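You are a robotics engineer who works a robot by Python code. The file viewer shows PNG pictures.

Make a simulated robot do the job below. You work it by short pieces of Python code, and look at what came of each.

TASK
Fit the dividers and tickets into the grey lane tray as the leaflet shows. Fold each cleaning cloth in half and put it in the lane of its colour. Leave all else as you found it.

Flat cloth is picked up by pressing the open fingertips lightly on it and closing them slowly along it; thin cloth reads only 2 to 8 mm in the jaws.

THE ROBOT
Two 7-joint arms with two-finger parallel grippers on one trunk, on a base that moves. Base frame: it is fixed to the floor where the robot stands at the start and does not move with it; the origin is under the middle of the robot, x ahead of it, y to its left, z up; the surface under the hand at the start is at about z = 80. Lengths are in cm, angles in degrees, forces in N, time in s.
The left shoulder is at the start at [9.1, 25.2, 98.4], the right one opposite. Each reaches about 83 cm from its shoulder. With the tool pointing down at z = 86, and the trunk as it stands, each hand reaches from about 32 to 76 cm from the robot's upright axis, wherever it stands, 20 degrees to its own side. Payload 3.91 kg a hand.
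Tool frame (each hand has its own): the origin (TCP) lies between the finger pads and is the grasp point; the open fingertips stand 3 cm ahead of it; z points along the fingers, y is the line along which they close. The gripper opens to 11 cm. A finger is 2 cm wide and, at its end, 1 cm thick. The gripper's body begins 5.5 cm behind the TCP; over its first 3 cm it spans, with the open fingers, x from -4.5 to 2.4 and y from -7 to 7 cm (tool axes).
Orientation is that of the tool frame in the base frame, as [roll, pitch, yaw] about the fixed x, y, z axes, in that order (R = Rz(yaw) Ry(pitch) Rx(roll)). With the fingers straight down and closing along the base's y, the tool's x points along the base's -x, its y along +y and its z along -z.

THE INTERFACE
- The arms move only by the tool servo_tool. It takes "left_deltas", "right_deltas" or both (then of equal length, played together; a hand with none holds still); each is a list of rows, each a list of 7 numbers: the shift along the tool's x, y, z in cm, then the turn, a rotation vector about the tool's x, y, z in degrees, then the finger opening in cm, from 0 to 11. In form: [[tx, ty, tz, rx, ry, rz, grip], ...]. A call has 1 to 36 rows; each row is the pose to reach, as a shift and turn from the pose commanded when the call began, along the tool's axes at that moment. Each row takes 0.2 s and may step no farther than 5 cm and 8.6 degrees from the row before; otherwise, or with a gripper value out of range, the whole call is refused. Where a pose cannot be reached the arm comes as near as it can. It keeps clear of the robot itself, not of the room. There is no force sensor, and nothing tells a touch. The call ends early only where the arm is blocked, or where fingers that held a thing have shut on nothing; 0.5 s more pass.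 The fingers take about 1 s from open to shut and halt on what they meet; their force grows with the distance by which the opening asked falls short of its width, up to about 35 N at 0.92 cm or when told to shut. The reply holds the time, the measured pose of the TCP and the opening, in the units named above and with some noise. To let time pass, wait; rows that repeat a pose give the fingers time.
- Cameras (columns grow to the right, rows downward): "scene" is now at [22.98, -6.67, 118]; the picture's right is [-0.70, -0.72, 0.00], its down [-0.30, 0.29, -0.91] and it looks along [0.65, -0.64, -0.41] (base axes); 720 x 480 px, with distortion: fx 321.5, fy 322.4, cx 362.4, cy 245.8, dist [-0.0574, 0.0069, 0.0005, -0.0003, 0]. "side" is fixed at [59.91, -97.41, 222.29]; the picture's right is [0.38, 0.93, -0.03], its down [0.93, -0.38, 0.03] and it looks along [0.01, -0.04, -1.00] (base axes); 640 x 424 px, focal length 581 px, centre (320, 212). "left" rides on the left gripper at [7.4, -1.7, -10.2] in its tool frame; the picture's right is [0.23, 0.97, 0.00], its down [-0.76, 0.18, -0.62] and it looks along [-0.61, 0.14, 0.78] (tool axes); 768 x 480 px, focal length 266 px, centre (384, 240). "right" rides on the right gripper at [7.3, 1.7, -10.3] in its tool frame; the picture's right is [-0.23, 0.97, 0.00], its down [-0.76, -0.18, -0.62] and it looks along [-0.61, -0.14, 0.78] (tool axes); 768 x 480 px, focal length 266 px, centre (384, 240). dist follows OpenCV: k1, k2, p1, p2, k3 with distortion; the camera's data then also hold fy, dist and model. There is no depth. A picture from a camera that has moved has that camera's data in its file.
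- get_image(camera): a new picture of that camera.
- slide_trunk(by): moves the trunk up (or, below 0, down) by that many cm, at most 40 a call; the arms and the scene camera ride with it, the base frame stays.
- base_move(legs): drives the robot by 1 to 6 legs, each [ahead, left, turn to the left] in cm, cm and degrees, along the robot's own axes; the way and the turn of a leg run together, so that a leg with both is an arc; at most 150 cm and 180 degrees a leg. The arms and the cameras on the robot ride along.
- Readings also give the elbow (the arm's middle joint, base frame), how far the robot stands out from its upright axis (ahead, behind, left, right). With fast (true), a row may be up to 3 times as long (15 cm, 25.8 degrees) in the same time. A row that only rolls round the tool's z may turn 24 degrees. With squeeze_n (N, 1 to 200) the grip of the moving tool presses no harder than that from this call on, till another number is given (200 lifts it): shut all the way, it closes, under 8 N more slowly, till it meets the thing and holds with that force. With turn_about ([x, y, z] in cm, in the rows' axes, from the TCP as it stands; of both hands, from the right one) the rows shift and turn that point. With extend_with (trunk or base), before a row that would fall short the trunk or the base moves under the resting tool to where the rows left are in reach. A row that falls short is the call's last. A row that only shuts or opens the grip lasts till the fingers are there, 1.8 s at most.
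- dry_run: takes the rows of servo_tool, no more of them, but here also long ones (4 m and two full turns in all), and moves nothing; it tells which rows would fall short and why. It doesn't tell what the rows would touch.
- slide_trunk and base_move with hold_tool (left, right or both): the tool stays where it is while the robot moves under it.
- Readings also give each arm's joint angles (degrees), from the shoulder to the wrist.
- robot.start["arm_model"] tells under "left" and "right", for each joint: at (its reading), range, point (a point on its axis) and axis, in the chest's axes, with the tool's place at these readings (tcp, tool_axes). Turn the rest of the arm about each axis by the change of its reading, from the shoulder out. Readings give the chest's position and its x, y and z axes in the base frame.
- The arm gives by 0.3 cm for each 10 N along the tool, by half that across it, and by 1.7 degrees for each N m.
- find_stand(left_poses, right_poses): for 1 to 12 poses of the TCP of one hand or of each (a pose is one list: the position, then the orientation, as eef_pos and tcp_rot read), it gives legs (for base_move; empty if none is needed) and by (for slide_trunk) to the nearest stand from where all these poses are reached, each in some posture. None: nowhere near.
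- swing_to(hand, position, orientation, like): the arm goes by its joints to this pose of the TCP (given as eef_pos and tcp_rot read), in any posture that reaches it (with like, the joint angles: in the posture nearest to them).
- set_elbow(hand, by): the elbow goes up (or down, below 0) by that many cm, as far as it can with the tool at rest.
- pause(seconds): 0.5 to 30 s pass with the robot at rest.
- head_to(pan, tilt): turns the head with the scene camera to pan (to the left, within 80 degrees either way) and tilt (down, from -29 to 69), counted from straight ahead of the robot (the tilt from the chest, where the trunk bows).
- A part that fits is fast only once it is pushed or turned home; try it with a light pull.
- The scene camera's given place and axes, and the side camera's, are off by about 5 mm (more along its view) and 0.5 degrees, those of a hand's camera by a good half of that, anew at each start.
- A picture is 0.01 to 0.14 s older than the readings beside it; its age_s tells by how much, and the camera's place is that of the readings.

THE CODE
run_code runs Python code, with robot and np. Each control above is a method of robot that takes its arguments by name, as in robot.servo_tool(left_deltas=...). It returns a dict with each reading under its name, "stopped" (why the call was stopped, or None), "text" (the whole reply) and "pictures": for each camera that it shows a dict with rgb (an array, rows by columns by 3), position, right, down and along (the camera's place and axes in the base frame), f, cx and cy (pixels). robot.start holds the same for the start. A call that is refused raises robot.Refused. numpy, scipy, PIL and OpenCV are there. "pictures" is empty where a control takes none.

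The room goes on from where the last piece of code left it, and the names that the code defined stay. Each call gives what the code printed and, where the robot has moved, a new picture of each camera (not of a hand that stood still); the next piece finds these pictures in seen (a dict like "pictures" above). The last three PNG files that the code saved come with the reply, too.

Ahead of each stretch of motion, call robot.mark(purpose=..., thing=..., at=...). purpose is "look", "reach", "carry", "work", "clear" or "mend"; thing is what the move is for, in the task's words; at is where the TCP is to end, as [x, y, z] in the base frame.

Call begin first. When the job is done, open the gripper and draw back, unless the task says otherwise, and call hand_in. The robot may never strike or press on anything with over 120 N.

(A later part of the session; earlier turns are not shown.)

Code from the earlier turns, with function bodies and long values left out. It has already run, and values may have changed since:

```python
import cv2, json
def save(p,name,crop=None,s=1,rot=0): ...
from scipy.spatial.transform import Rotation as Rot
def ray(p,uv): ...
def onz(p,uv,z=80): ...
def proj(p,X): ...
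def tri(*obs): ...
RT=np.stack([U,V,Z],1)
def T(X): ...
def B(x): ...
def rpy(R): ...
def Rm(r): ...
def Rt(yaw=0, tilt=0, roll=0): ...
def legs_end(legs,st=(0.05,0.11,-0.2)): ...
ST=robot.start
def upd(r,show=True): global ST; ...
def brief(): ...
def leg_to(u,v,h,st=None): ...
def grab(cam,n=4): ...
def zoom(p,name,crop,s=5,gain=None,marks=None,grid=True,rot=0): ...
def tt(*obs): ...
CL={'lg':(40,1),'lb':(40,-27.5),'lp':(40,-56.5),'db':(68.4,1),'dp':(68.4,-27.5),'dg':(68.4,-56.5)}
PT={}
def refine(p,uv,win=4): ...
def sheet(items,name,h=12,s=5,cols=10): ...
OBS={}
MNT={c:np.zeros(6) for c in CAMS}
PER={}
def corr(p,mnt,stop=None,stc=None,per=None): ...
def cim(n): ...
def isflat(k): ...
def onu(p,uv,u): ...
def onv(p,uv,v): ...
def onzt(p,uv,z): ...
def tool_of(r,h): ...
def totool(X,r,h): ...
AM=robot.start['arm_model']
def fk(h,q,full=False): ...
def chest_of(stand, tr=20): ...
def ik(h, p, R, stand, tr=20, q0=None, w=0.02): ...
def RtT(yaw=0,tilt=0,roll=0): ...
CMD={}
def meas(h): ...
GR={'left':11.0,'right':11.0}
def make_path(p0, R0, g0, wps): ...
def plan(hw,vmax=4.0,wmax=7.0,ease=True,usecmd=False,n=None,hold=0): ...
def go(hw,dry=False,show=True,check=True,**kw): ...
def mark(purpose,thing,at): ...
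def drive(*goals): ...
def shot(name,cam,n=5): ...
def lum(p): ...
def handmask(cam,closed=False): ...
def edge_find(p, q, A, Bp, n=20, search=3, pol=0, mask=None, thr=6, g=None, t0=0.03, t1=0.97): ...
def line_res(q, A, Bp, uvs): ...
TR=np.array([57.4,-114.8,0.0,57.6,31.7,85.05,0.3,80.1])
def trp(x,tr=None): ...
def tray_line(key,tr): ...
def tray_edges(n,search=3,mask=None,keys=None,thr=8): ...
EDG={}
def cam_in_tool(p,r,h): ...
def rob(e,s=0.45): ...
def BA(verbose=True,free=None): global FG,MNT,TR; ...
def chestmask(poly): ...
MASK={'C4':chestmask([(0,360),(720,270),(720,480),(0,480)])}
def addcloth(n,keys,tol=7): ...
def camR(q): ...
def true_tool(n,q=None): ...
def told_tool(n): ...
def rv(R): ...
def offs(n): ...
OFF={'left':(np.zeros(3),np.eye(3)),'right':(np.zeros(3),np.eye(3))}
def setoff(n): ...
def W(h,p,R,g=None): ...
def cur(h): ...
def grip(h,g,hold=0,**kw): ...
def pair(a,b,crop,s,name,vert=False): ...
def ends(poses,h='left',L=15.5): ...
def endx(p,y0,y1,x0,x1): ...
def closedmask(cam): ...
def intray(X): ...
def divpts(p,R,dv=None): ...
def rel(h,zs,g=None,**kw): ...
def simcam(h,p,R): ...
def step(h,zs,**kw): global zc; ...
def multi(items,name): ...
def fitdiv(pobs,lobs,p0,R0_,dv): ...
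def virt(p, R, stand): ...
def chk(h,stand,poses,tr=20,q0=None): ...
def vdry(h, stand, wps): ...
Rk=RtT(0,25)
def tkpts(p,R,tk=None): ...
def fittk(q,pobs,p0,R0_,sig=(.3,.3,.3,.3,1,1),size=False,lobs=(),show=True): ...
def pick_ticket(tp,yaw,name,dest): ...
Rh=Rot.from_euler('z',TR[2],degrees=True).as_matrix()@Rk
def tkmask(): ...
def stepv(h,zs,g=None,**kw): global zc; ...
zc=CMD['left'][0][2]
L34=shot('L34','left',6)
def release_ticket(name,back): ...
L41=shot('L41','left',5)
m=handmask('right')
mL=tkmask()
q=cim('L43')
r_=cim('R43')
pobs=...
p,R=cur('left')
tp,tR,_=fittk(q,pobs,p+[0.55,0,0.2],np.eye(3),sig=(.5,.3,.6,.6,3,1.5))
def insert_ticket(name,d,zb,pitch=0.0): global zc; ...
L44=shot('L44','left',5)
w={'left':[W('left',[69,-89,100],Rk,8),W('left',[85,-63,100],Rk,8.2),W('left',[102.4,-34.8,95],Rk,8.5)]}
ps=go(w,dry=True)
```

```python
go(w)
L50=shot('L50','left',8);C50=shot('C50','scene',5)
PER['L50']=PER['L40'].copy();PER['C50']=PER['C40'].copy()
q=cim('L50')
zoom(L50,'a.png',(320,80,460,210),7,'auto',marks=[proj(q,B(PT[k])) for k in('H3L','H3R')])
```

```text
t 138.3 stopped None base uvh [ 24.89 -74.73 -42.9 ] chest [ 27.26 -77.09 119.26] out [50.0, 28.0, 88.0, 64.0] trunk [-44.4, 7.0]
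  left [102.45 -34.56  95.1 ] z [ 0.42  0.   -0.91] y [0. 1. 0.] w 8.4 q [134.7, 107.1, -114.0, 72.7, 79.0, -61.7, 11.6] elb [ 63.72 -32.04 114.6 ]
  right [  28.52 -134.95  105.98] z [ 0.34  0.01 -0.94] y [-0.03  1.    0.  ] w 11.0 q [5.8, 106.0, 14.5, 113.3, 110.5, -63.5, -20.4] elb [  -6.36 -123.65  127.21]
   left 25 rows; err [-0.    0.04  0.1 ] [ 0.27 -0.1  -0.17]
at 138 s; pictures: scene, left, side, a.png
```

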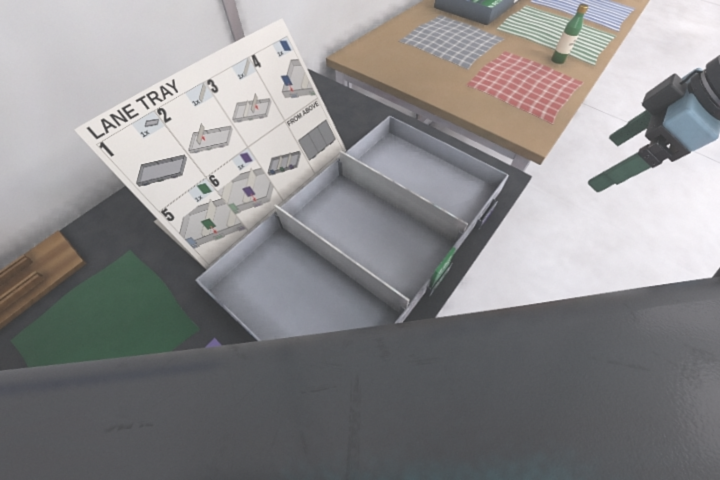

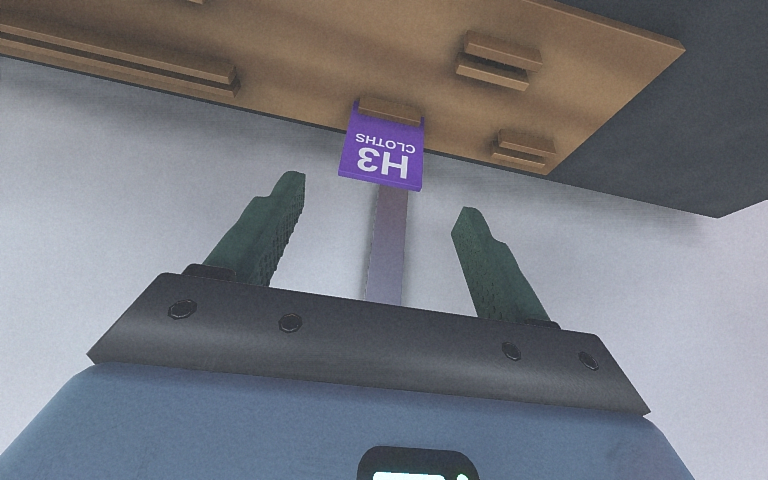

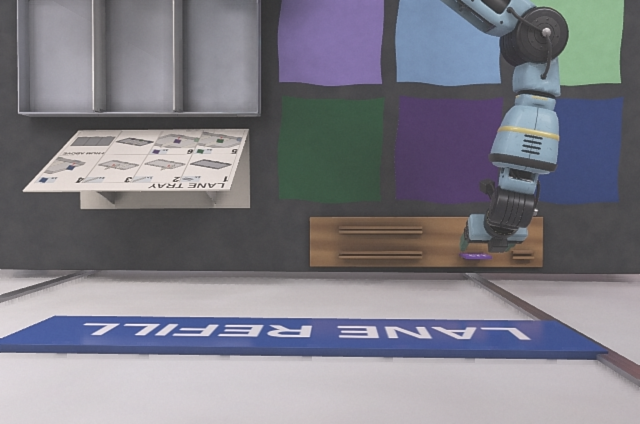

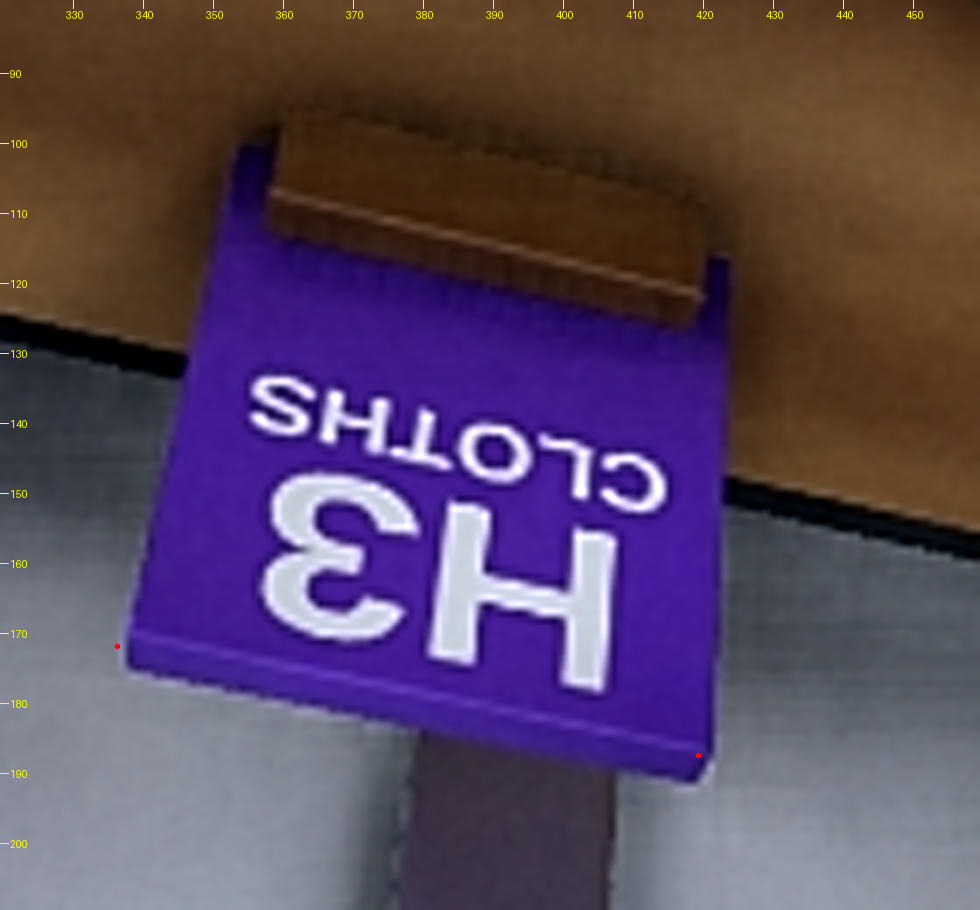

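```python
for k,uv in {'H3R':(337.5,172),'H3L':(420,189)}.items(): OBS[('L50',k)]=np.array(uv)
addcloth('L50',['rackNL'],8);addcloth('C50',['dgNR','dgFL','dgFR','lpFR']);EDG['C50']=tray_edges('C50',search=3,mask=MASK['C4'],keys=['Ftop','Ltop','Rtop'])
BA(False);setoff('L50')
tp,_,_=fittk(cim('L50'),[('fTR',(337.8,169.3)),('bTR',(337.2,174.8)),('fTL',(421.2,186.7)),('bTL',(418.8,191.4)),('fBR',(353.3,99.8)),('fBL',(423.8,116.3))],(PT['H3L']+PT['H3R'])/2,np.eye(3),sig=(.1,.1,.1,.1,.7,1))
pick_ticket(tp+[0.05,0,-0.3],0.4,'purple ticket',trp([-17,-19,88]))
L51=shot('L51','left',5)
pair(L41,L51,(300,100,480,270),4,'b.png')
```

```text
rackNL [687.23  46.57] [685.66  49.73]
dgNR [199.77 328.59] [199.19 328.46]
dgFL [ 10.48 340.41] [  9.65 340.16]
dgFR [130.19 249.42] [129.95 249.34]
lpFR [214.8  337.65] [214.32 337.39]
left off [-0.11 -0.18 -0.02] [-0.16  0.03  0.03]
ticket top [106.45 -34.78  88.57] rot [-0.   -0.36  0.39] size [6.   0.6  7.45] res 0.3
t 139.8 stopped None base uvh [ 24.89 -74.73 -42.9 ] chest [ 27.2  -77.05 119.4 ] out [50.0, 28.0, 90.0, 64.0] trunk [-44.4, 7.0]
  left [105.93 -34.58  88.34] z [ 0.42  0.   -0.91] y [-0.01  1.   -0.  ] w 7.43 q [127.2, 93.5, -133.1, 55.8, 103.5, -42.2, 4.2] elb [ 69.17 -36.08 116.71]
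  right [  28.53 -134.96  105.94] z [ 0.34  0.01 -0.94] y [-0.03  1.    0.  ] w 11.0 q [5.2, 106.1, 14.5, 113.2, 110.5, -63.1, -20.5] elb [  -6.37 -123.64  127.41]
   left 6 rows; err [-0.08  0.03 -0.05] [-0.25  0.03 -0.01]
t 141.9 stopped None base uvh [ 24.9  -74.73 -42.9 ] chest [ 27.2  -77.04 119.4 ] out [50.0, 28.0, 89.0, 64.0] trunk [-44.4, 7.0]
  left [105.95 -34.62  91.17] z [ 0.42  0.   -0.91] y [-0.01  1.   -0.  ] w 5.92 q [128.7, 96.3, -125.5, 58.3, 95.6, -48.7, 6.3] elb [ 68.17 -35.22 116.61]
  right [  28.52 -134.95  105.97] z [ 0.34  0.01 -0.94] y [-0.03  1.    0.  ] w 11.0 q [5.3, 106.1, 14.5, 113.2, 110.5, -63.1, -20.5] elb [  -6.37 -123.64  127.41]
at 142 s; pictures: scene, left, side, b.png
```

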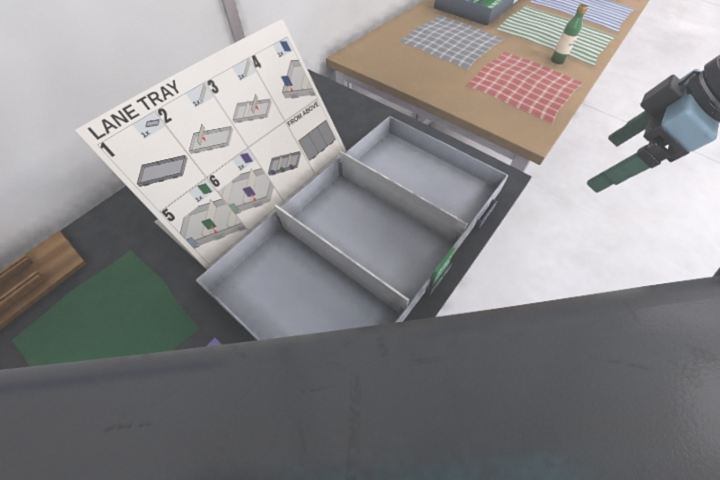

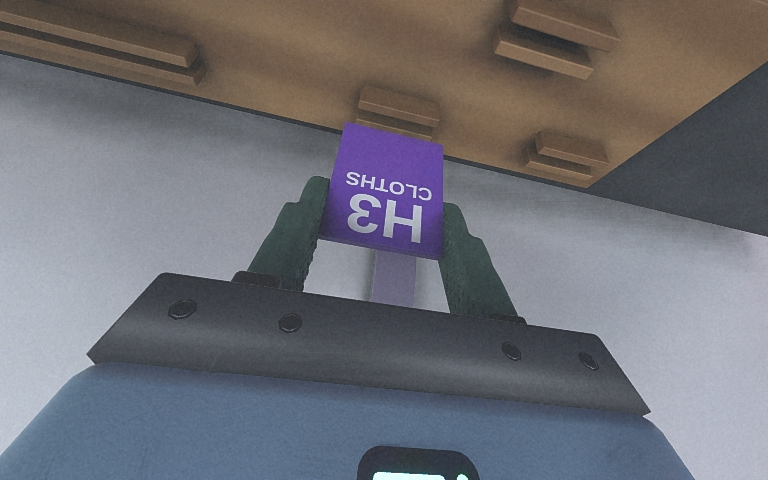

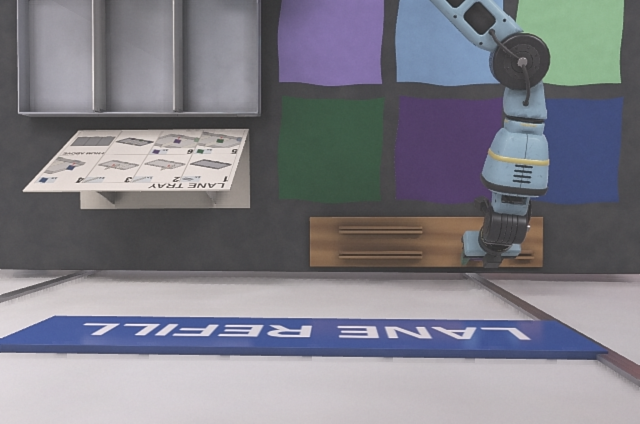

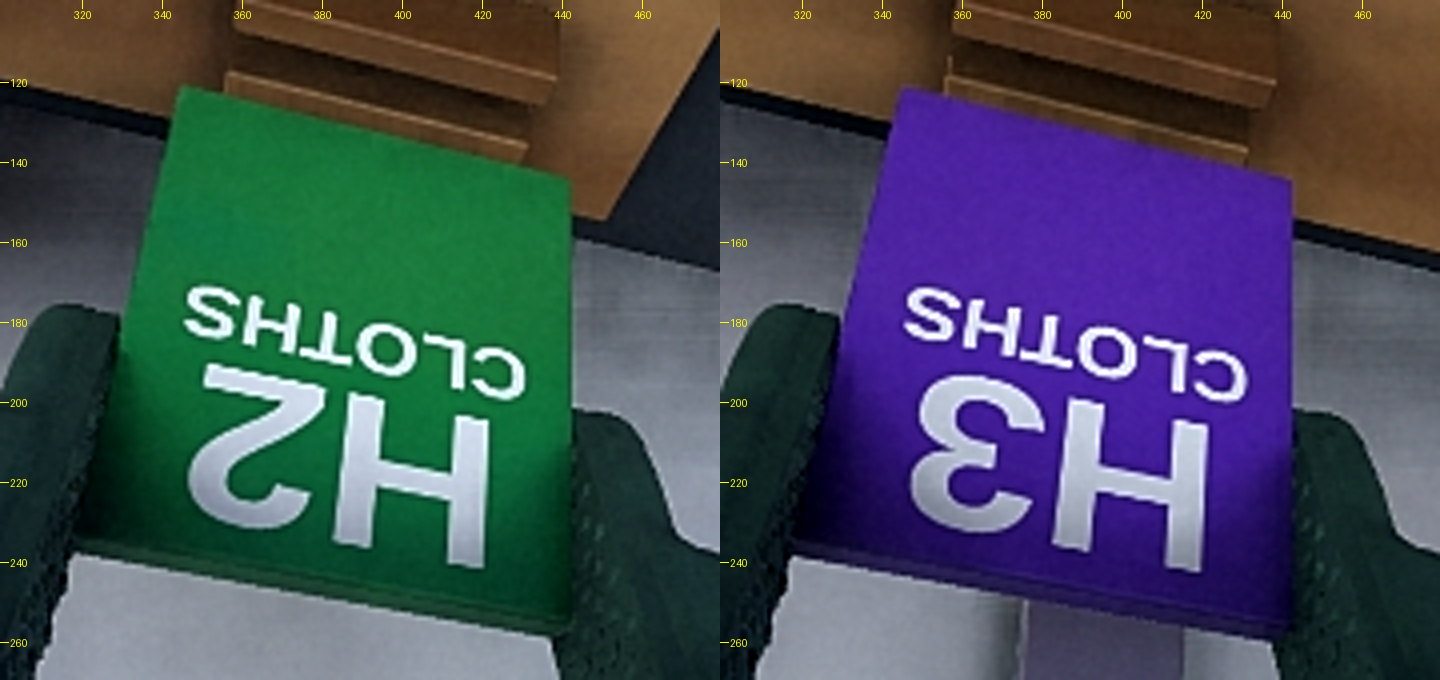

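```python
w={'left':[W('left',[100.5,-36.5,96.5],Rk),W('left',[85,-62,100],Rk),W('left',[69,-90,100],Rk),W('left',[51.5,-106,99],Rk)]}
go(w,dry=True,vmax=3.7);go(w,vmax=3.7)
if not ST['stopped']:
    drive((13.3,-103,-43))
    L52=grab('left',2);pair(L51,L52,(300,100,480,270),3,'b.png')
    OFF['left']=(np.array([-0.04,0.04,0.2]),np.eye(3))
    hv=trp([-17.7,-19.0,91.9])
    go({'left':[W('left',hv+[-0.2,0,3],Rh),W('left',hv,Rh)]},vmax=2.2)
    L53=shot('L53','left',8);R53=shot('R53','right',6)
    PER['L53']=PER['L43'].copy();PER['R53']=PER['R43'].copy()
    zoom(L53,'a.png',(300,50,490,270),5.5,'auto')
    uv=proj(cim('R53'),B(trp([-17,-19,85]))).astype(int)
    zoom(R53,'c.png',(uv[0]-55,uv[1]-40,uv[0]+65,uv[1]+50),10,'auto')
```

```text
28 rows: every row is in reach
t 147.9 stopped None base uvh [ 24.9  -74.73 -42.9 ] chest [ 27.18 -77.05 119.51] out [50.0, 28.0, 31.0, 64.0] trunk [-44.5, 6.9]
  left [  51.84 -106.     99.02] z [ 0.42  0.01 -0.91] y [-0.    1.    0.01] w 5.9 q [115.9, -2.9, -98.5, 98.6, 79.2, -101.2, 144.1] elb [ 66.64 -85.88 121.  ]
  right [  28.53 -134.96  105.96] z [ 0.34  0.01 -0.94] y [-0.03  1.    0.  ] w 11.0 q [4.9, 106.2, 14.5, 113.2, 110.5, -62.9, -20.5] elb [  -6.37 -123.64  127.61]
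   left 28 rows; err [ 0.23 -0.17  0.  ] [0.2  0.13 0.3 ]
t 151.1 stopped None base uvh [  13.13 -103.34  -43.1 ] chest [  15.25 -105.23  119.5 ] out [50.0, 28.0, 31.0, 64.0] trunk [-44.6, 6.8]
  left [  39.96 -134.2    99.04] z [ 0.42  0.01 -0.91] y [-0.    1.    0.01] w 5.9 q [115.9, -2.8, -98.5, 98.7, 79.2, -101.2, 144.0] elb [  54.8  -114.2   121.12]
  right [  16.63 -163.17  106.  ] z [ 0.34  0.01 -0.94] y [-0.03  1.    0.  ] w 11.0 q [4.9, 106.2, 14.5, 113.2, 110.5, -62.9, -20.5] elb [ -18.24 -151.85  127.59]
t 152.7 stopped None base uvh [  13.12 -103.37  -43.1 ] chest [  15.27 -105.32  119.47] out [50.0, 28.0, 31.0, 64.0] trunk [-44.6, 6.8]
  left [  39.68 -134.17   91.65] z [ 0.43 -0.   -0.9 ] y [-0.  1. -0.] w 5.9 q [109.6, -4.5, -105.5, 96.7, 72.3, -95.9, 146.4] elb [  54.14 -114.68  117.  ]
  right [  16.6  -163.25  106.  ] z [ 0.34  0.01 -0.94] y [-0.03  1.    0.  ] w 11.0 q [5.0, 106.2, 14.5, 113.2, 110.5, -62.9, -20.5] elb [ -18.29 -152.    127.51]
   left 6 rows; err [-0.04 -0.06 -0.05] [-0.09 -0.2   0.01]
at 153 s; pictures: scene, right, left, side, b.png, a.png, c.png
```

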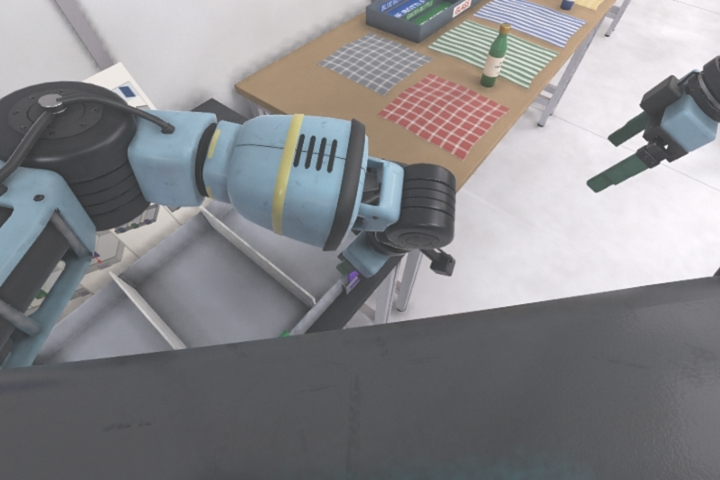

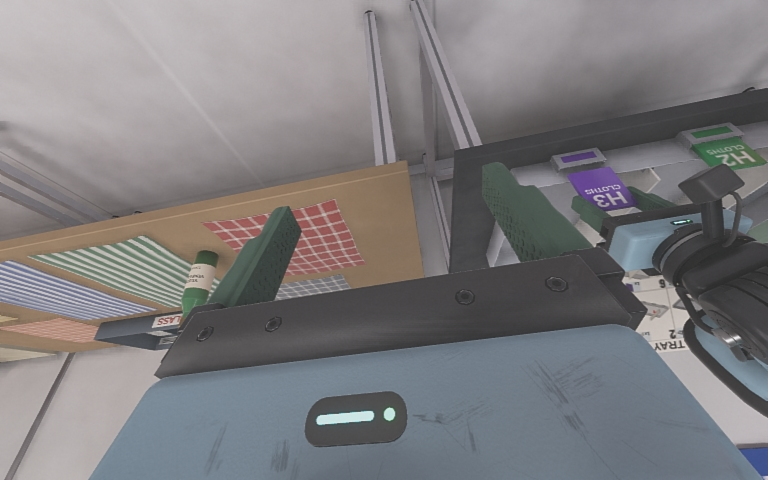

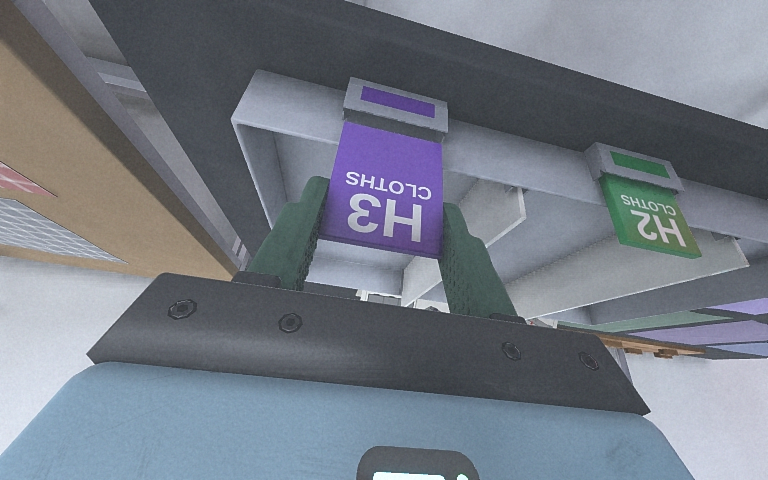

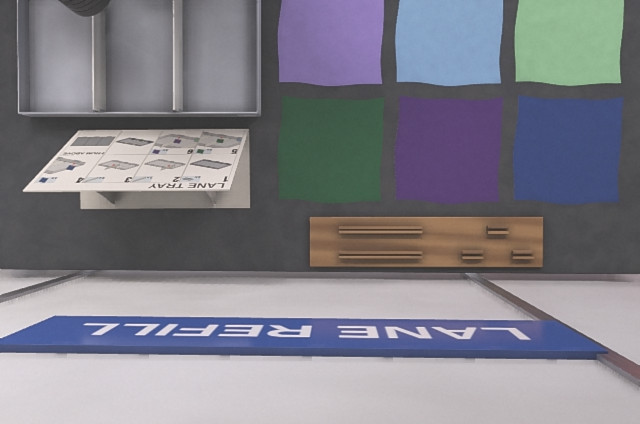

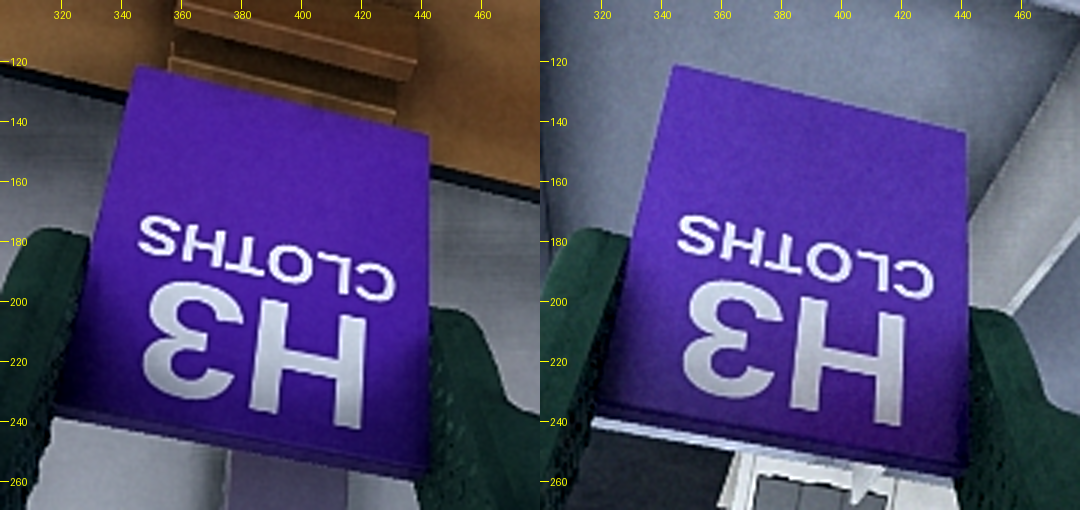

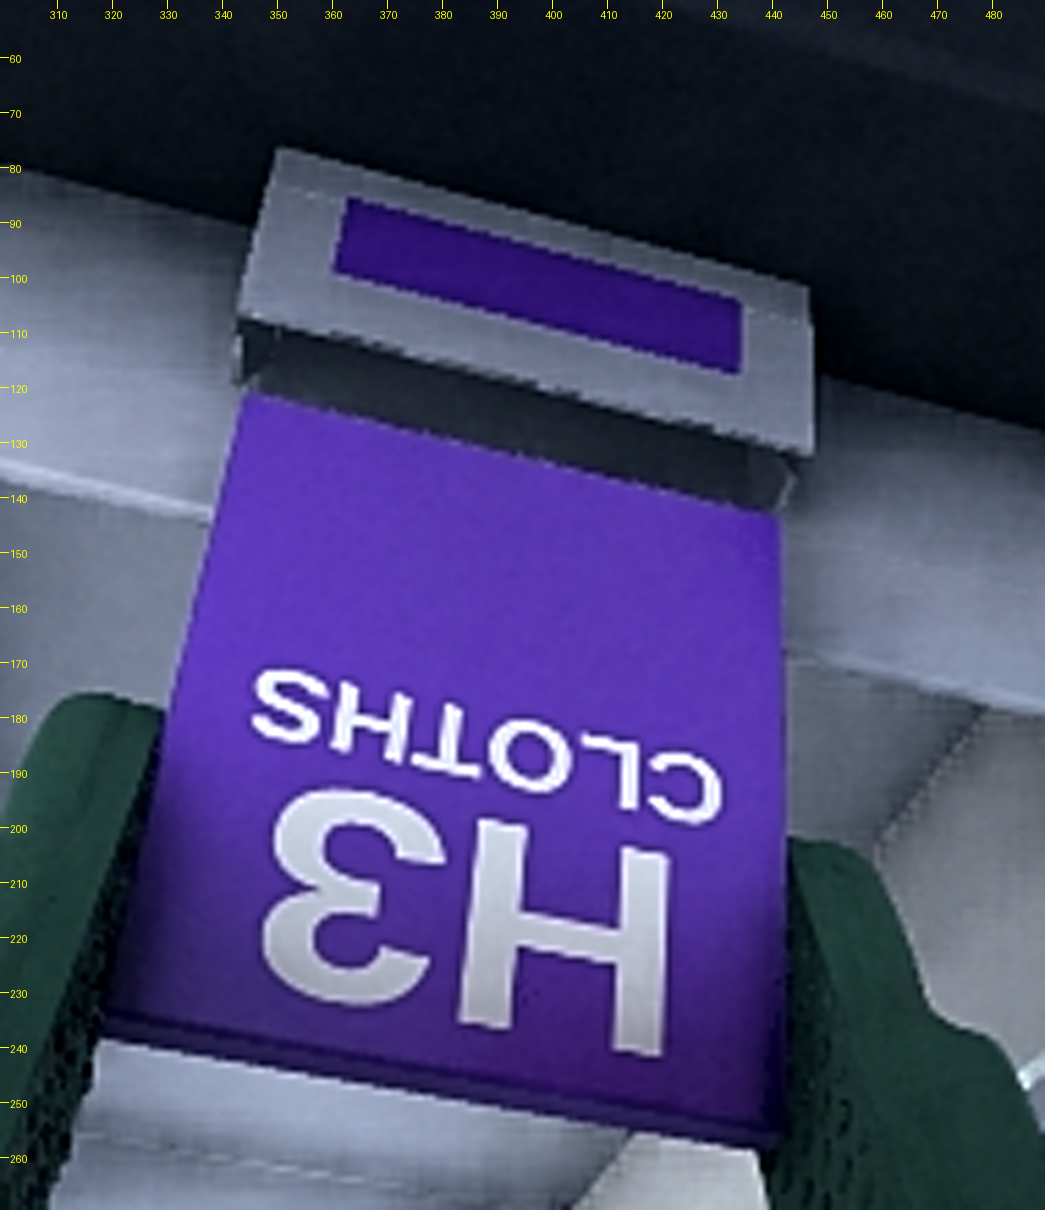

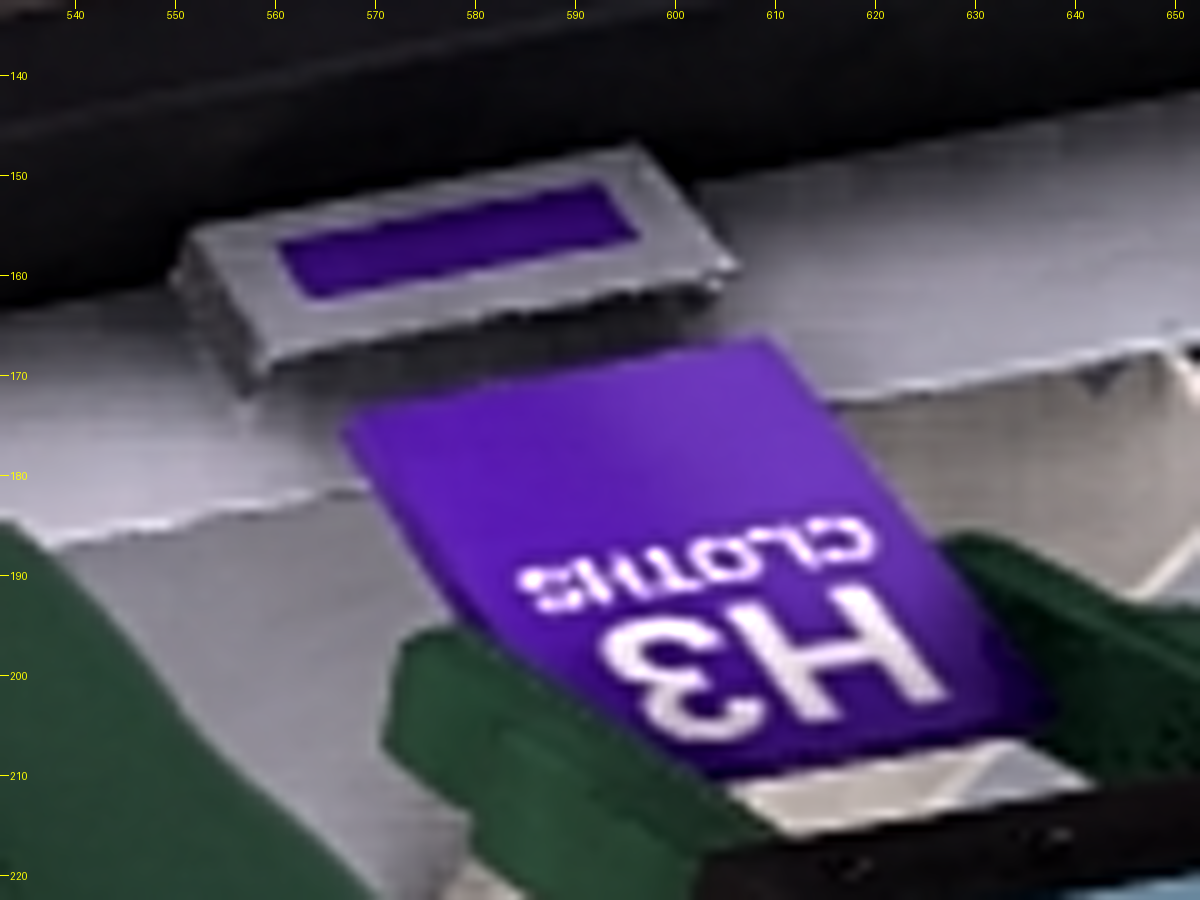

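```python
EDG['L53']=tray_edges('L53',search=4,mask=mL);EDG['R53']=tray_edges('R53',search=4,mask=m)
for k,o in {'h3TR':{'L53':(342.6,105.5),'R53':(559.3,168.8)},'h3TL':{'L53':(447.3,132.3),'R53':(606,159.2)}}.items():
    PT[k]=tt(*[(cim(n),uv) for n,uv in o.items()])[0]
    for n,uv in o.items(): OBS[(n,k)]=np.array(uv)
BA(False);EDG['L53']=tray_edges('L53',search=2,mask=mL);BA(False);setoff('L53')
q=cim('L53');r_=cim('R53');print(TR,intray(PT['h3TR']),intray(PT['h3TL']))
hb=[intray(onzt(q,uv,TR[7])) for uv in[(349.8,76),(446.3,101.7)]];print(hb)
for a,b in[((344,120.7),(568,173.5)),((441,143.3),(609.3,165.7))]:
    X,e=tt((q,a),(r_,b));print('tri',intray(X),e)
pobs=[('fBR',(344,120.7)),('fBL',(441,143.3)),('fTR',(319.0,232.3)),('fTL',(441.8,254)),('bTR',(318,237.7)),('bTL',(439,259))]
p,R=cur('left');tp,tR,_=fittk(q,pobs,p+[0.55,0,0.2],np.eye(3),sig=(.5,.3,.6,.6,3,1.5))
D=tkpts(tp,tR);fb=intray((D['fBL']+D['fBR'])/2);d=(-16.65-fb[0]+((hb[0][0]+hb[1][0])/2+17.16),(hb[0][1]+hb[1][1])/2-fb[1]);print(fb,d)
if abs(d[0]-0.7)<0.35 and abs(d[1])<0.4:
    z0=meas('left')[0][2]
    ok=insert_ticket('purple ticket',d,fb[2])
    L54=shot('L54','left',5)
    pair(L44,L54,(300,50,490,270),3.8,'a.png')
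    print('bottom z',fb[2]+meas('left')[0][2]-z0)
```

```text
left off [-0.04 -0.06  0.19] [-0.13  0.11  0.02]
[  57.34 -115.01    0.19   57.75   32.     84.84    0.37   80.08] [-17.17 -22.49  83.11] [-17.17 -15.64  83.14]
[array([-17.15, -22.51,  80.08]), array([-17.15, -15.69,  80.08])]
tri [-17.66 -22.12  84.9 ] [0.02, 0.02]
tri [-17.73 -16.3   84.9 ] [0.03, 0.03]
ticket top [  40.29 -134.15   92.05] rot [-0.57 -0.12 -0.  ] size [6.   0.6  7.45] res 1.0
[-17.41 -19.16  84.6 ] (np.float64(0.7645632100608317), np.float64(0.054629570611723466))
t 154.0 stopped None base uvh [  13.12 -103.37  -43.1 ] chest [  15.28 -105.3   119.47] out [50.0, 28.0, 31.0, 64.0] trunk [-44.6, 6.8]
  left [  40.52 -134.12   89.33] z [ 0.43  0.   -0.9 ] y [-0.  1. -0.] w 5.9 q [107.4, -3.9, -107.4, 95.3, 69.8, -94.1, 145.7] elb [  54.36 -114.49  115.6 ]
  right [  16.61 -163.23  106.01] z [ 0.34  0.01 -0.94] y [-0.03  1.    0.  ] w 11.0 q [5.0, 106.2, 14.5, 113.2, 110.5, -62.9, -20.5] elb [ -18.29 -152.    127.51]
   left 6 rows; err [0.08 0.   0.08] [ 0.09 -0.1   0.04]
cmd 87.15 meas 87.71 give 0.56 [  40.47 -134.14] [ 0.18 -0.5   0.19] w 5.9 None
bottom z 80.66171302815627
at 155 s; pictures: scene, left, side, a.png
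```

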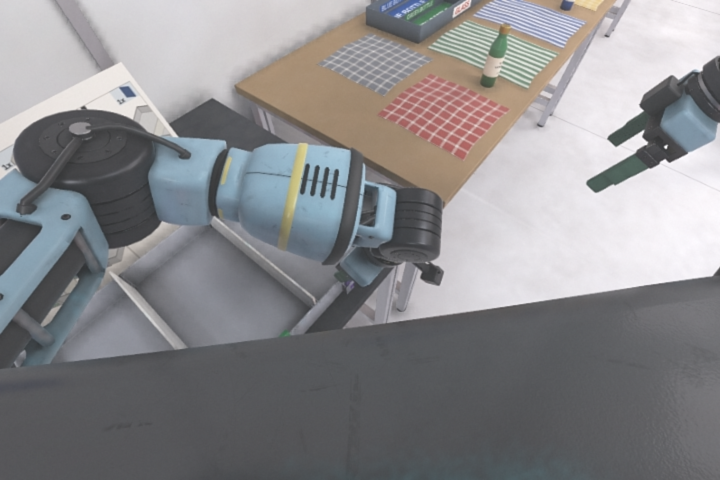

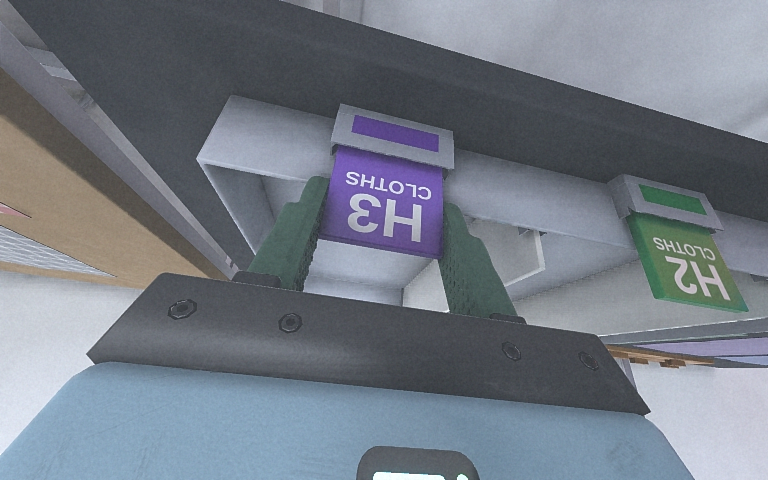

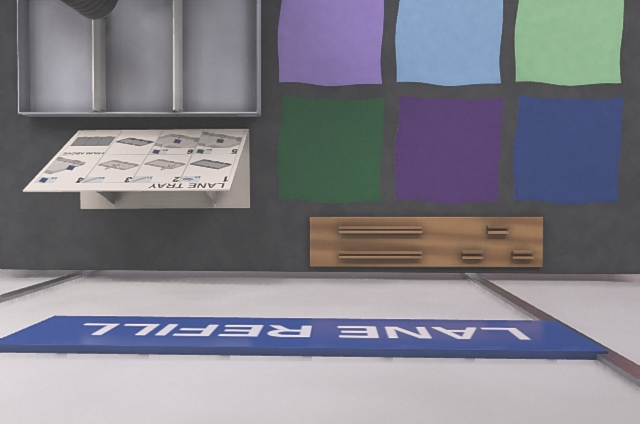

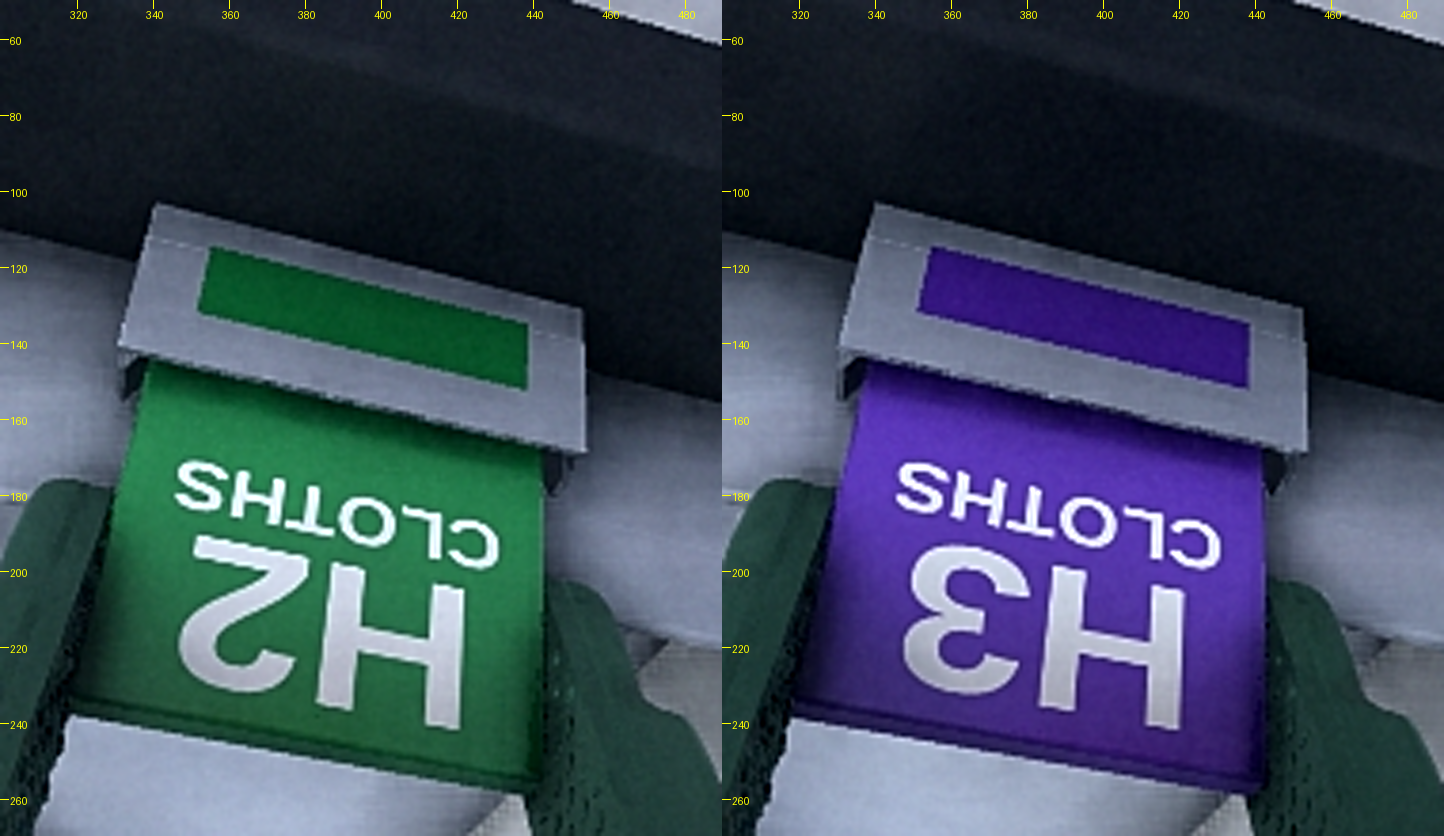

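```python
release_ticket('purple ticket',0.45)
S55=grab('side',6)
zoom(S55,'a.png',(265,0,640,215),3.8,'auto',rot=180,grid=False)
for k in CL: print(k,[PT[k+c][:2].round(1).tolist() for c in('NL','NR','FL','FR')])
```

```text
t 157.1 stopped None base uvh [  13.12 -103.37  -43.1 ] chest [  15.31 -105.36  119.4 ] out [50.0, 28.0, 31.0, 64.0] trunk [-44.6, 6.8]
  left [  40.5  -134.07   94.61] z [ 0.42  0.   -0.91] y [-0.  1.  0.] w 7.81 q [112.5, -2.7, -102.7, 98.5, 74.9, -97.8, 145.0] elb [  54.97 -114.13  118.7 ]
  right [  16.61 -163.24  105.95] z [ 0.34  0.01 -0.94] y [-0.03  1.    0.  ] w 11.0 q [5.2, 106.1, 14.5, 113.2, 110.5, -63.1, -20.5] elb [ -18.28 -152.02  127.38]
lg [[39.7, 1.2], [39.4, -23.9], [65.0, 0.4], [64.7, -24.5]]
lb [[39.8, -27.5], [39.5, -52.4], [65.1, -28.1], [64.8, -53.1]]
lp [[40.0, -56.5], [40.0, -81.5], [65.3, -56.7], [64.9, -81.6]]
db [[68.3, 1.0], [68.0, -23.8], [93.5, 0.5], [93.2, -24.4]]
dp [[68.4, -27.5], [68.1, -52.4], [93.6, -28.2], [93.3, -53.1]]
dg [[68.6, -56.1], [68.3, -80.9], [93.7, -56.6], [93.3, -81.5]]
at 157 s; pictures: scene, left, side, a.png
```

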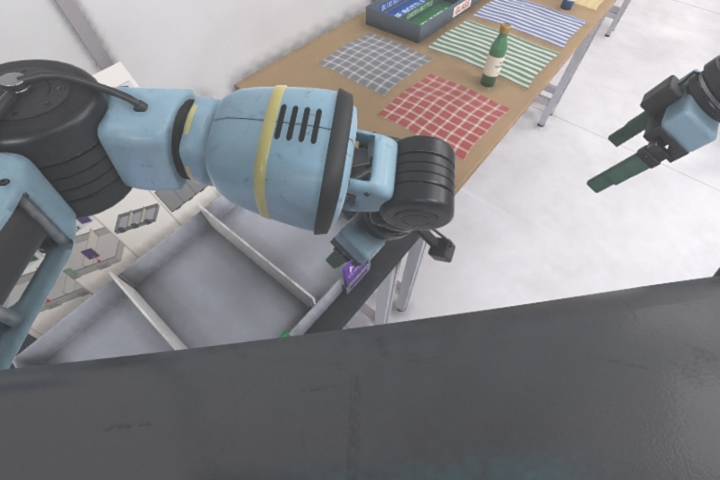

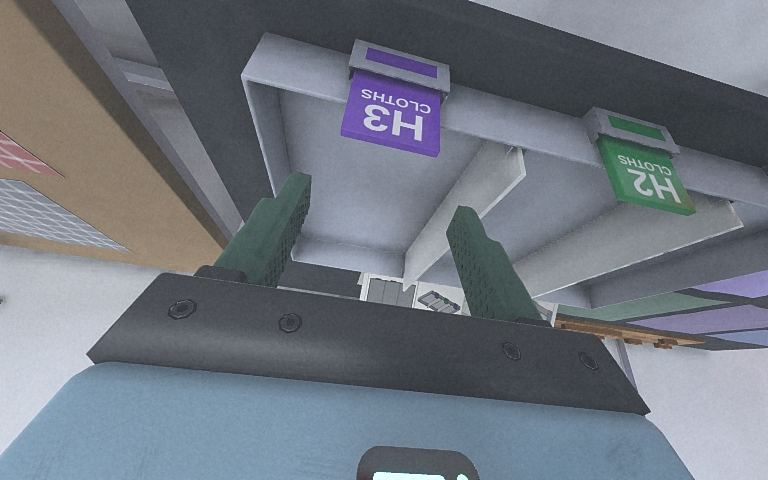

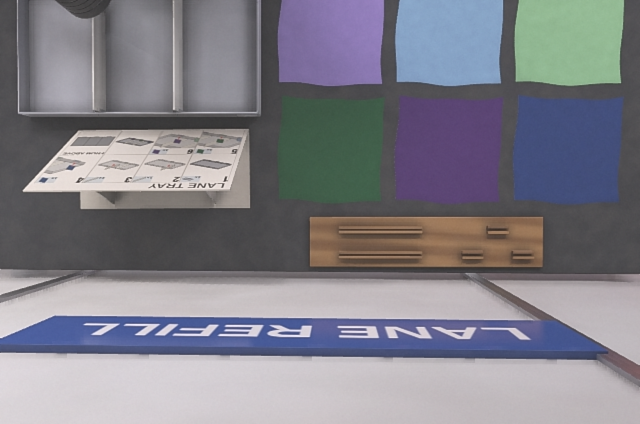

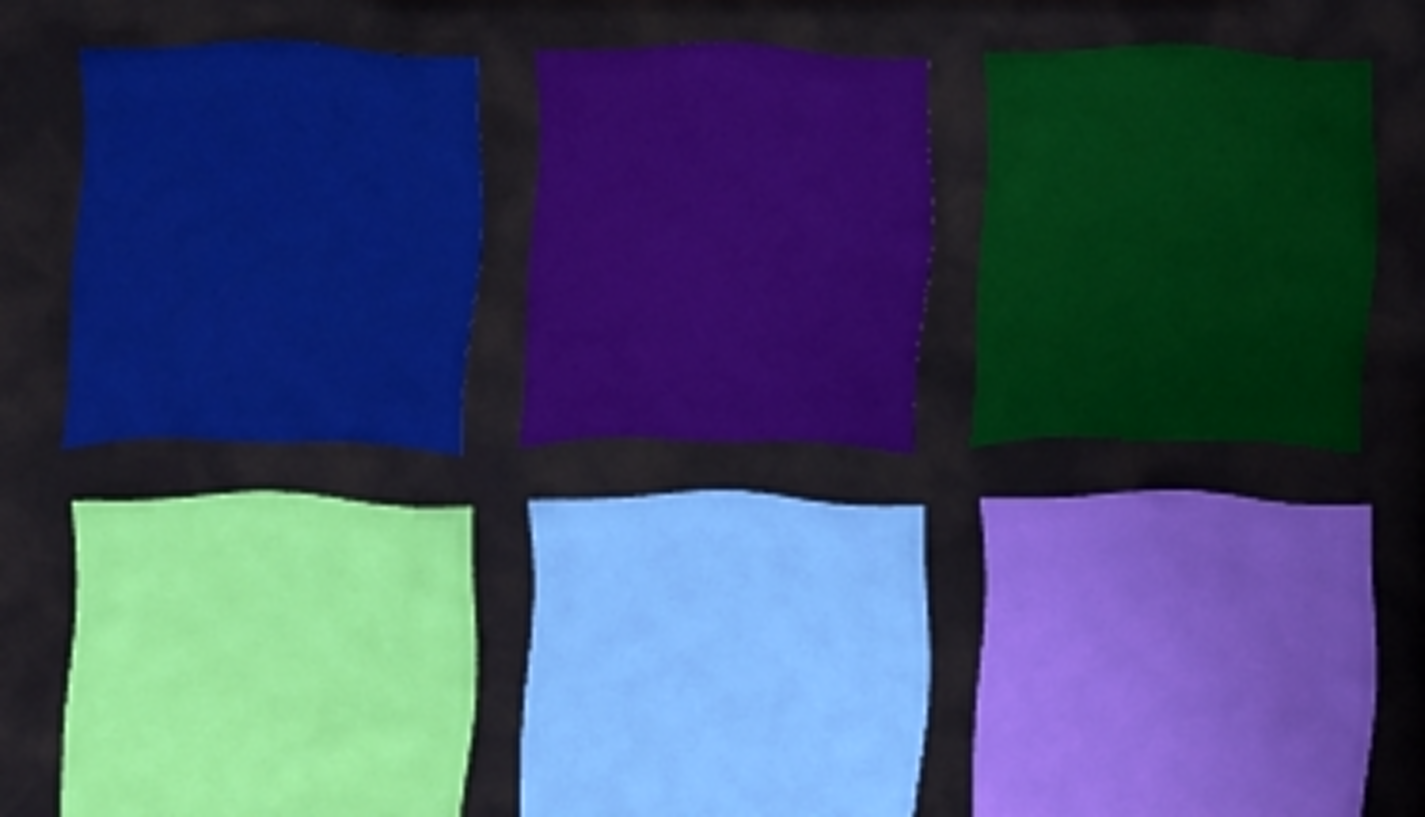

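```python
def topdown(q,u0,u1,v0,v1,z=80.2,s=10):
    # rectified view: up = +u, left = +v
    us=u1-(np.arange(int((u1-u0)*s))+.5)/s;vs=v1-(np.arange(int((v1-v0)*s))+.5)/s
    G=np.stack(np.meshgrid(us,vs,indexing='ij'),-1).reshape(-1,2);X=np.c_[G,np.full(len(G),z)]@RT.T
    uv=proj(q,X);bad=((X-q['position'])@q['along']<1)
    uv[bad]=-10
    a=cv2.remap(np.asarray(q['rgb'],np.float32),uv[:,0].reshape(len(us),-1).astype(np.float32),uv[:,1].reshape(len(us),-1).astype(np.float32),cv2.INTER_CUBIC)
    return np.clip(a,0,255),us,vs
def symaxis(q,c):
    a,us,vs=topdown(q,c[0]-14,c[0]+14,c[1]-14,c[1]+14)
    ref=np.median(a[110:170,110:170].reshape(-1,3),0);bg=np.median(np.r_[a[:4].reshape(-1,3),a[:,:4].reshape(-1,3),a[:,-4:].reshape(-1,3)],0)
    d=ref-bg;d=d-0.7*d.mean();m=((a-bg)@d/((ref-bg)@d)>0.5).astype(np.uint8)
    n,lab=cv2.connectedComponents(m);m=lab==lab[140,140]
    ii,jj=np.nonzero(m);print('centroid',us[ii].mean().round(2),vs[jj].mean().round(2),'area',m.sum()/100)
    for j in(50,95,140,185,230): i=np.nonzero(m[:,j])[0];print('  v',vs[j].round(1),'u',us[i[-1]].round(1),us[i[0]].round(1),'mid',((us[i[-1]]+us[i[0]])/2).round(2))
S55q=corr(S55,MNT['side'])
for k in('dg','dp','db'):
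    c=np.mean([PT[k+x] for x in('NL','NR','FL','FR')],0);print(k,'corner mean',c);symaxis(S55q,c)
def pairp(c,al,z,s=8.7,roll=0.0):
    d=np.array([np.cos(np.radians(al)),np.sin(np.radians(al)),0]);c=np.array([c[0],c[1],z]);Q=Rot.from_rotvec(d*np.radians(roll)).as_matrix()
    return {'left':(c+s*d,Q@RtT(al-180)),'right':(c-s*d,Q@RtT(al))}
def vdry2(seq):
    rows={'left':[],'right':[]}
    for stand,P2 in seq:
        for h in rows:
            p0,R0_=meas(h);p,R=virt(*P2[h],stand);rows[h].append([float(x) for x in np.r_[R0_.T@(p-p0),rv(R0_.T@R),GR[h]]])
    try: print(robot.dry_run(left_deltas=rows['left'],right_deltas=rows['right'])['text'])
    except Exception as e: print('refused',e)
sA=(8,-69,0);sB=(25,-102,-45)
mid={'left':(np.array([52,-62,97.]),RtT(-20,10)),'right':(np.array([50,-95,101.]),RtT(68,10))}
vdry2([(sA,mid),(sA,pairp((52.5,-69),90,92)),(sA,pairp((52.5,-69),90,83)),(sA,pairp((52.5,-69),90,104)),(sA,pairp((52.5,-69),45,104)),(sB,pairp((57.3,-127),0,104)),(sB,pairp((57.3,-127),0,94)),(sB,pairp((57.3,-139),0,84.5,roll=20))])
for st,P2 in[(sA,pairp((52.5,-69),90,83)),(sB,pairp((57.3,-127),0,104)),(sB,pairp((57.3,-139),0,84.5,roll=20))]:
    chk('left',st,{'L':P2['left']},q0=[100,40,-90,100,80,-90,20]);chk('right',st,{'R':P2['right']},q0=[100,40,-90,100,80,-90,20])
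print(AM['right']['at'],AM['right']['axis'][2],AM['left']['axis'][2])
```

```text
dg corner mean [ 80.96 -68.78  80.09]
centroid 81.43 -68.99 area 618.93
  v -59.8 u 69.2 93.7 mid 81.46
  v -64.3 u 69.3 94.0 mid 81.66
  v -68.8 u 69.1 94.3 mid 81.71
  v -73.3 u 69.1 93.8 mid 81.46
  v -77.8 u 68.7 93.3 mid 81.01
dp corner mean [ 80.87 -40.27  80.1 ]
centroid 81.3 -40.51 area 619.63
  v -31.3 u 69.1 93.6 mid 81.37
  v -35.8 u 69.2 93.9 mid 81.57
  v -40.3 u 68.9 94.2 mid 81.57
  v -44.8 u 69.0 93.7 mid 81.37
  v -49.3 u 68.6 93.2 mid 80.92
db corner mean [ 80.77 -11.68  80.1 ]
centroid 81.17 -12.05 area 622.29
  v -2.7 u 68.9 93.4 mid 81.17
  v -7.2 u 69.0 93.7 mid 81.37
  v -11.7 u 68.8 94.1 mid 81.47
  v -16.2 u 68.8 93.6 mid 81.22
  v -20.7 u 68.4 93.1 mid 80.77
left hand would fall short: row 8 (row 8: the arm would meet the other arm; short by 7.2 cm and 167.0 degrees; another posture of the arm reaches the last pose; with extend_with the robot looks for a place from which the rows are in reach)
right hand would fall short: row 2, 3, 4, 5, 6, 7, 8 (row 2: joint 1, 2 at its end (1 is at the shoulder); short by 3.9 cm and 5.0 degrees; another posture of the arm reaches the last pose; with extend_with the robot looks for a place from which the rows are in reach)
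    L [ 95.  26. -97. 100.  72. -79. -14.] 0.0 0.0 elb [ 43. -32. 109.] wrist(robot) [ 44.   9. 102.] elb(robot) [ 35.  37. 109.]
    R [ 95.  26. -97. 100.  72. -79. -14.] 0.0 0.0 elb [  43. -106.  109.] wrist(robot) [ 45.  -9. 102.] elb(robot) [ 35. -37. 109.]
    L [114.  31. -85. 104.  94. -95. -62.] 0.0 0.0 elb [ 78. -99. 120.] wrist(robot) [ 47.  11. 123.] elb(robot) [ 35.  40. 120.]
    R [114.  16. -84. 118.  95. -95.  57.] 0.0 0.0 elb [  29. -151.  120.] wrist(robot) [ 34.  -1. 123.] elb(robot) [ 38. -32. 120.]
    L [ 97. -10. -96.  32.  85. -96. -91.] 0.0 0.0 elb [  62. -116.  110.] wrist(robot) [ 60.  -2. 102.] elb(robot) [ 36.  17. 110.]
    R [ 88.  33. -86.  97.  88. -77.  17.] 0.0 0.0 elb [  19. -153.  107.] wrist(robot) [ 47. -14. 102.] elb(robot) [ 32. -41. 107.]
[60.4, 133.33, -8.25, 103.43, 133.76, -98.34, 4.58] [-0.5967, -0.7274, 0.3389] [-0.4592, -0.1818, -0.8695]
at 157 s; pictures: scene, side
```

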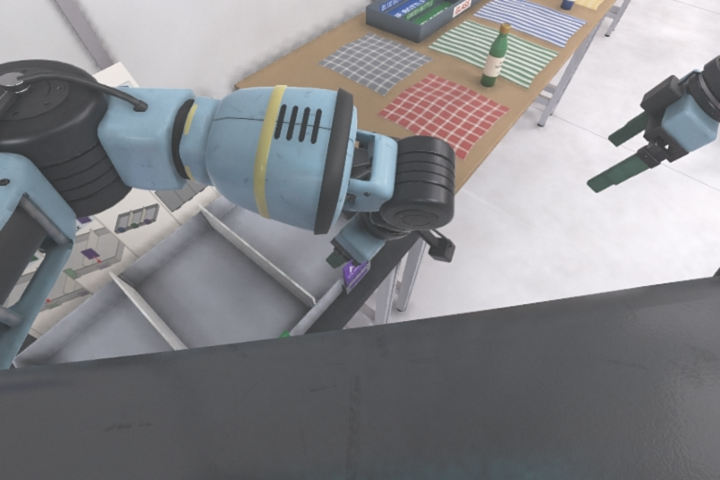

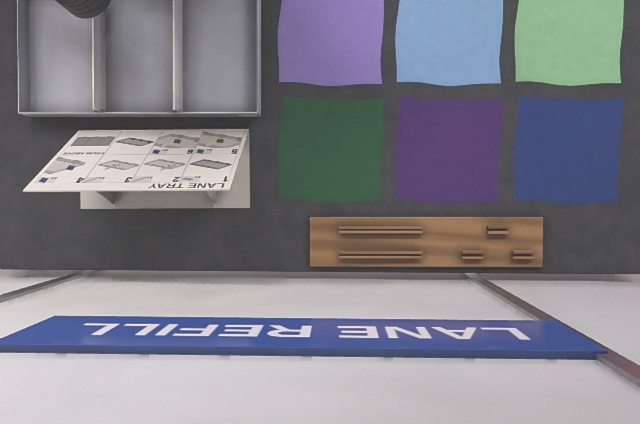

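```python
print(brief())
from PIL import Image
for c in ['side','scene']:
    p=robot.get_image(camera=c)
    pp=p['pictures'][c] if 'pictures' in p else p
    Image.fromarray(pp['rgb']).save(f'/tmp/now_{c}.png')
```

```text
t 157.1 stopped None base uvh [  13.12 -103.37  -43.1 ] chest [  15.31 -105.36  119.4 ] out [50.0, 28.0, 31.0, 64.0] trunk [-44.6, 6.8]
  left [  40.5  -134.07   94.61] z [ 0.42  0.   -0.91] y [-0.  1.  0.] w 7.81 q [112.5, -2.7, -102.7, 98.5, 74.9, -97.8, 145.0] elb [  54.97 -114.13  118.7 ]
  right [  16.61 -163.24  105.95] z [ 0.34  0.01 -0.94] y [-0.03  1.    0.  ] w 11.0 q [5.2, 106.1, 14.5, 113.2, 110.5, -63.1, -20.5] elb [ -18.28 -152.02  127.38]
None
at 157 s; pictures: now_side.png, now_scene.png
```

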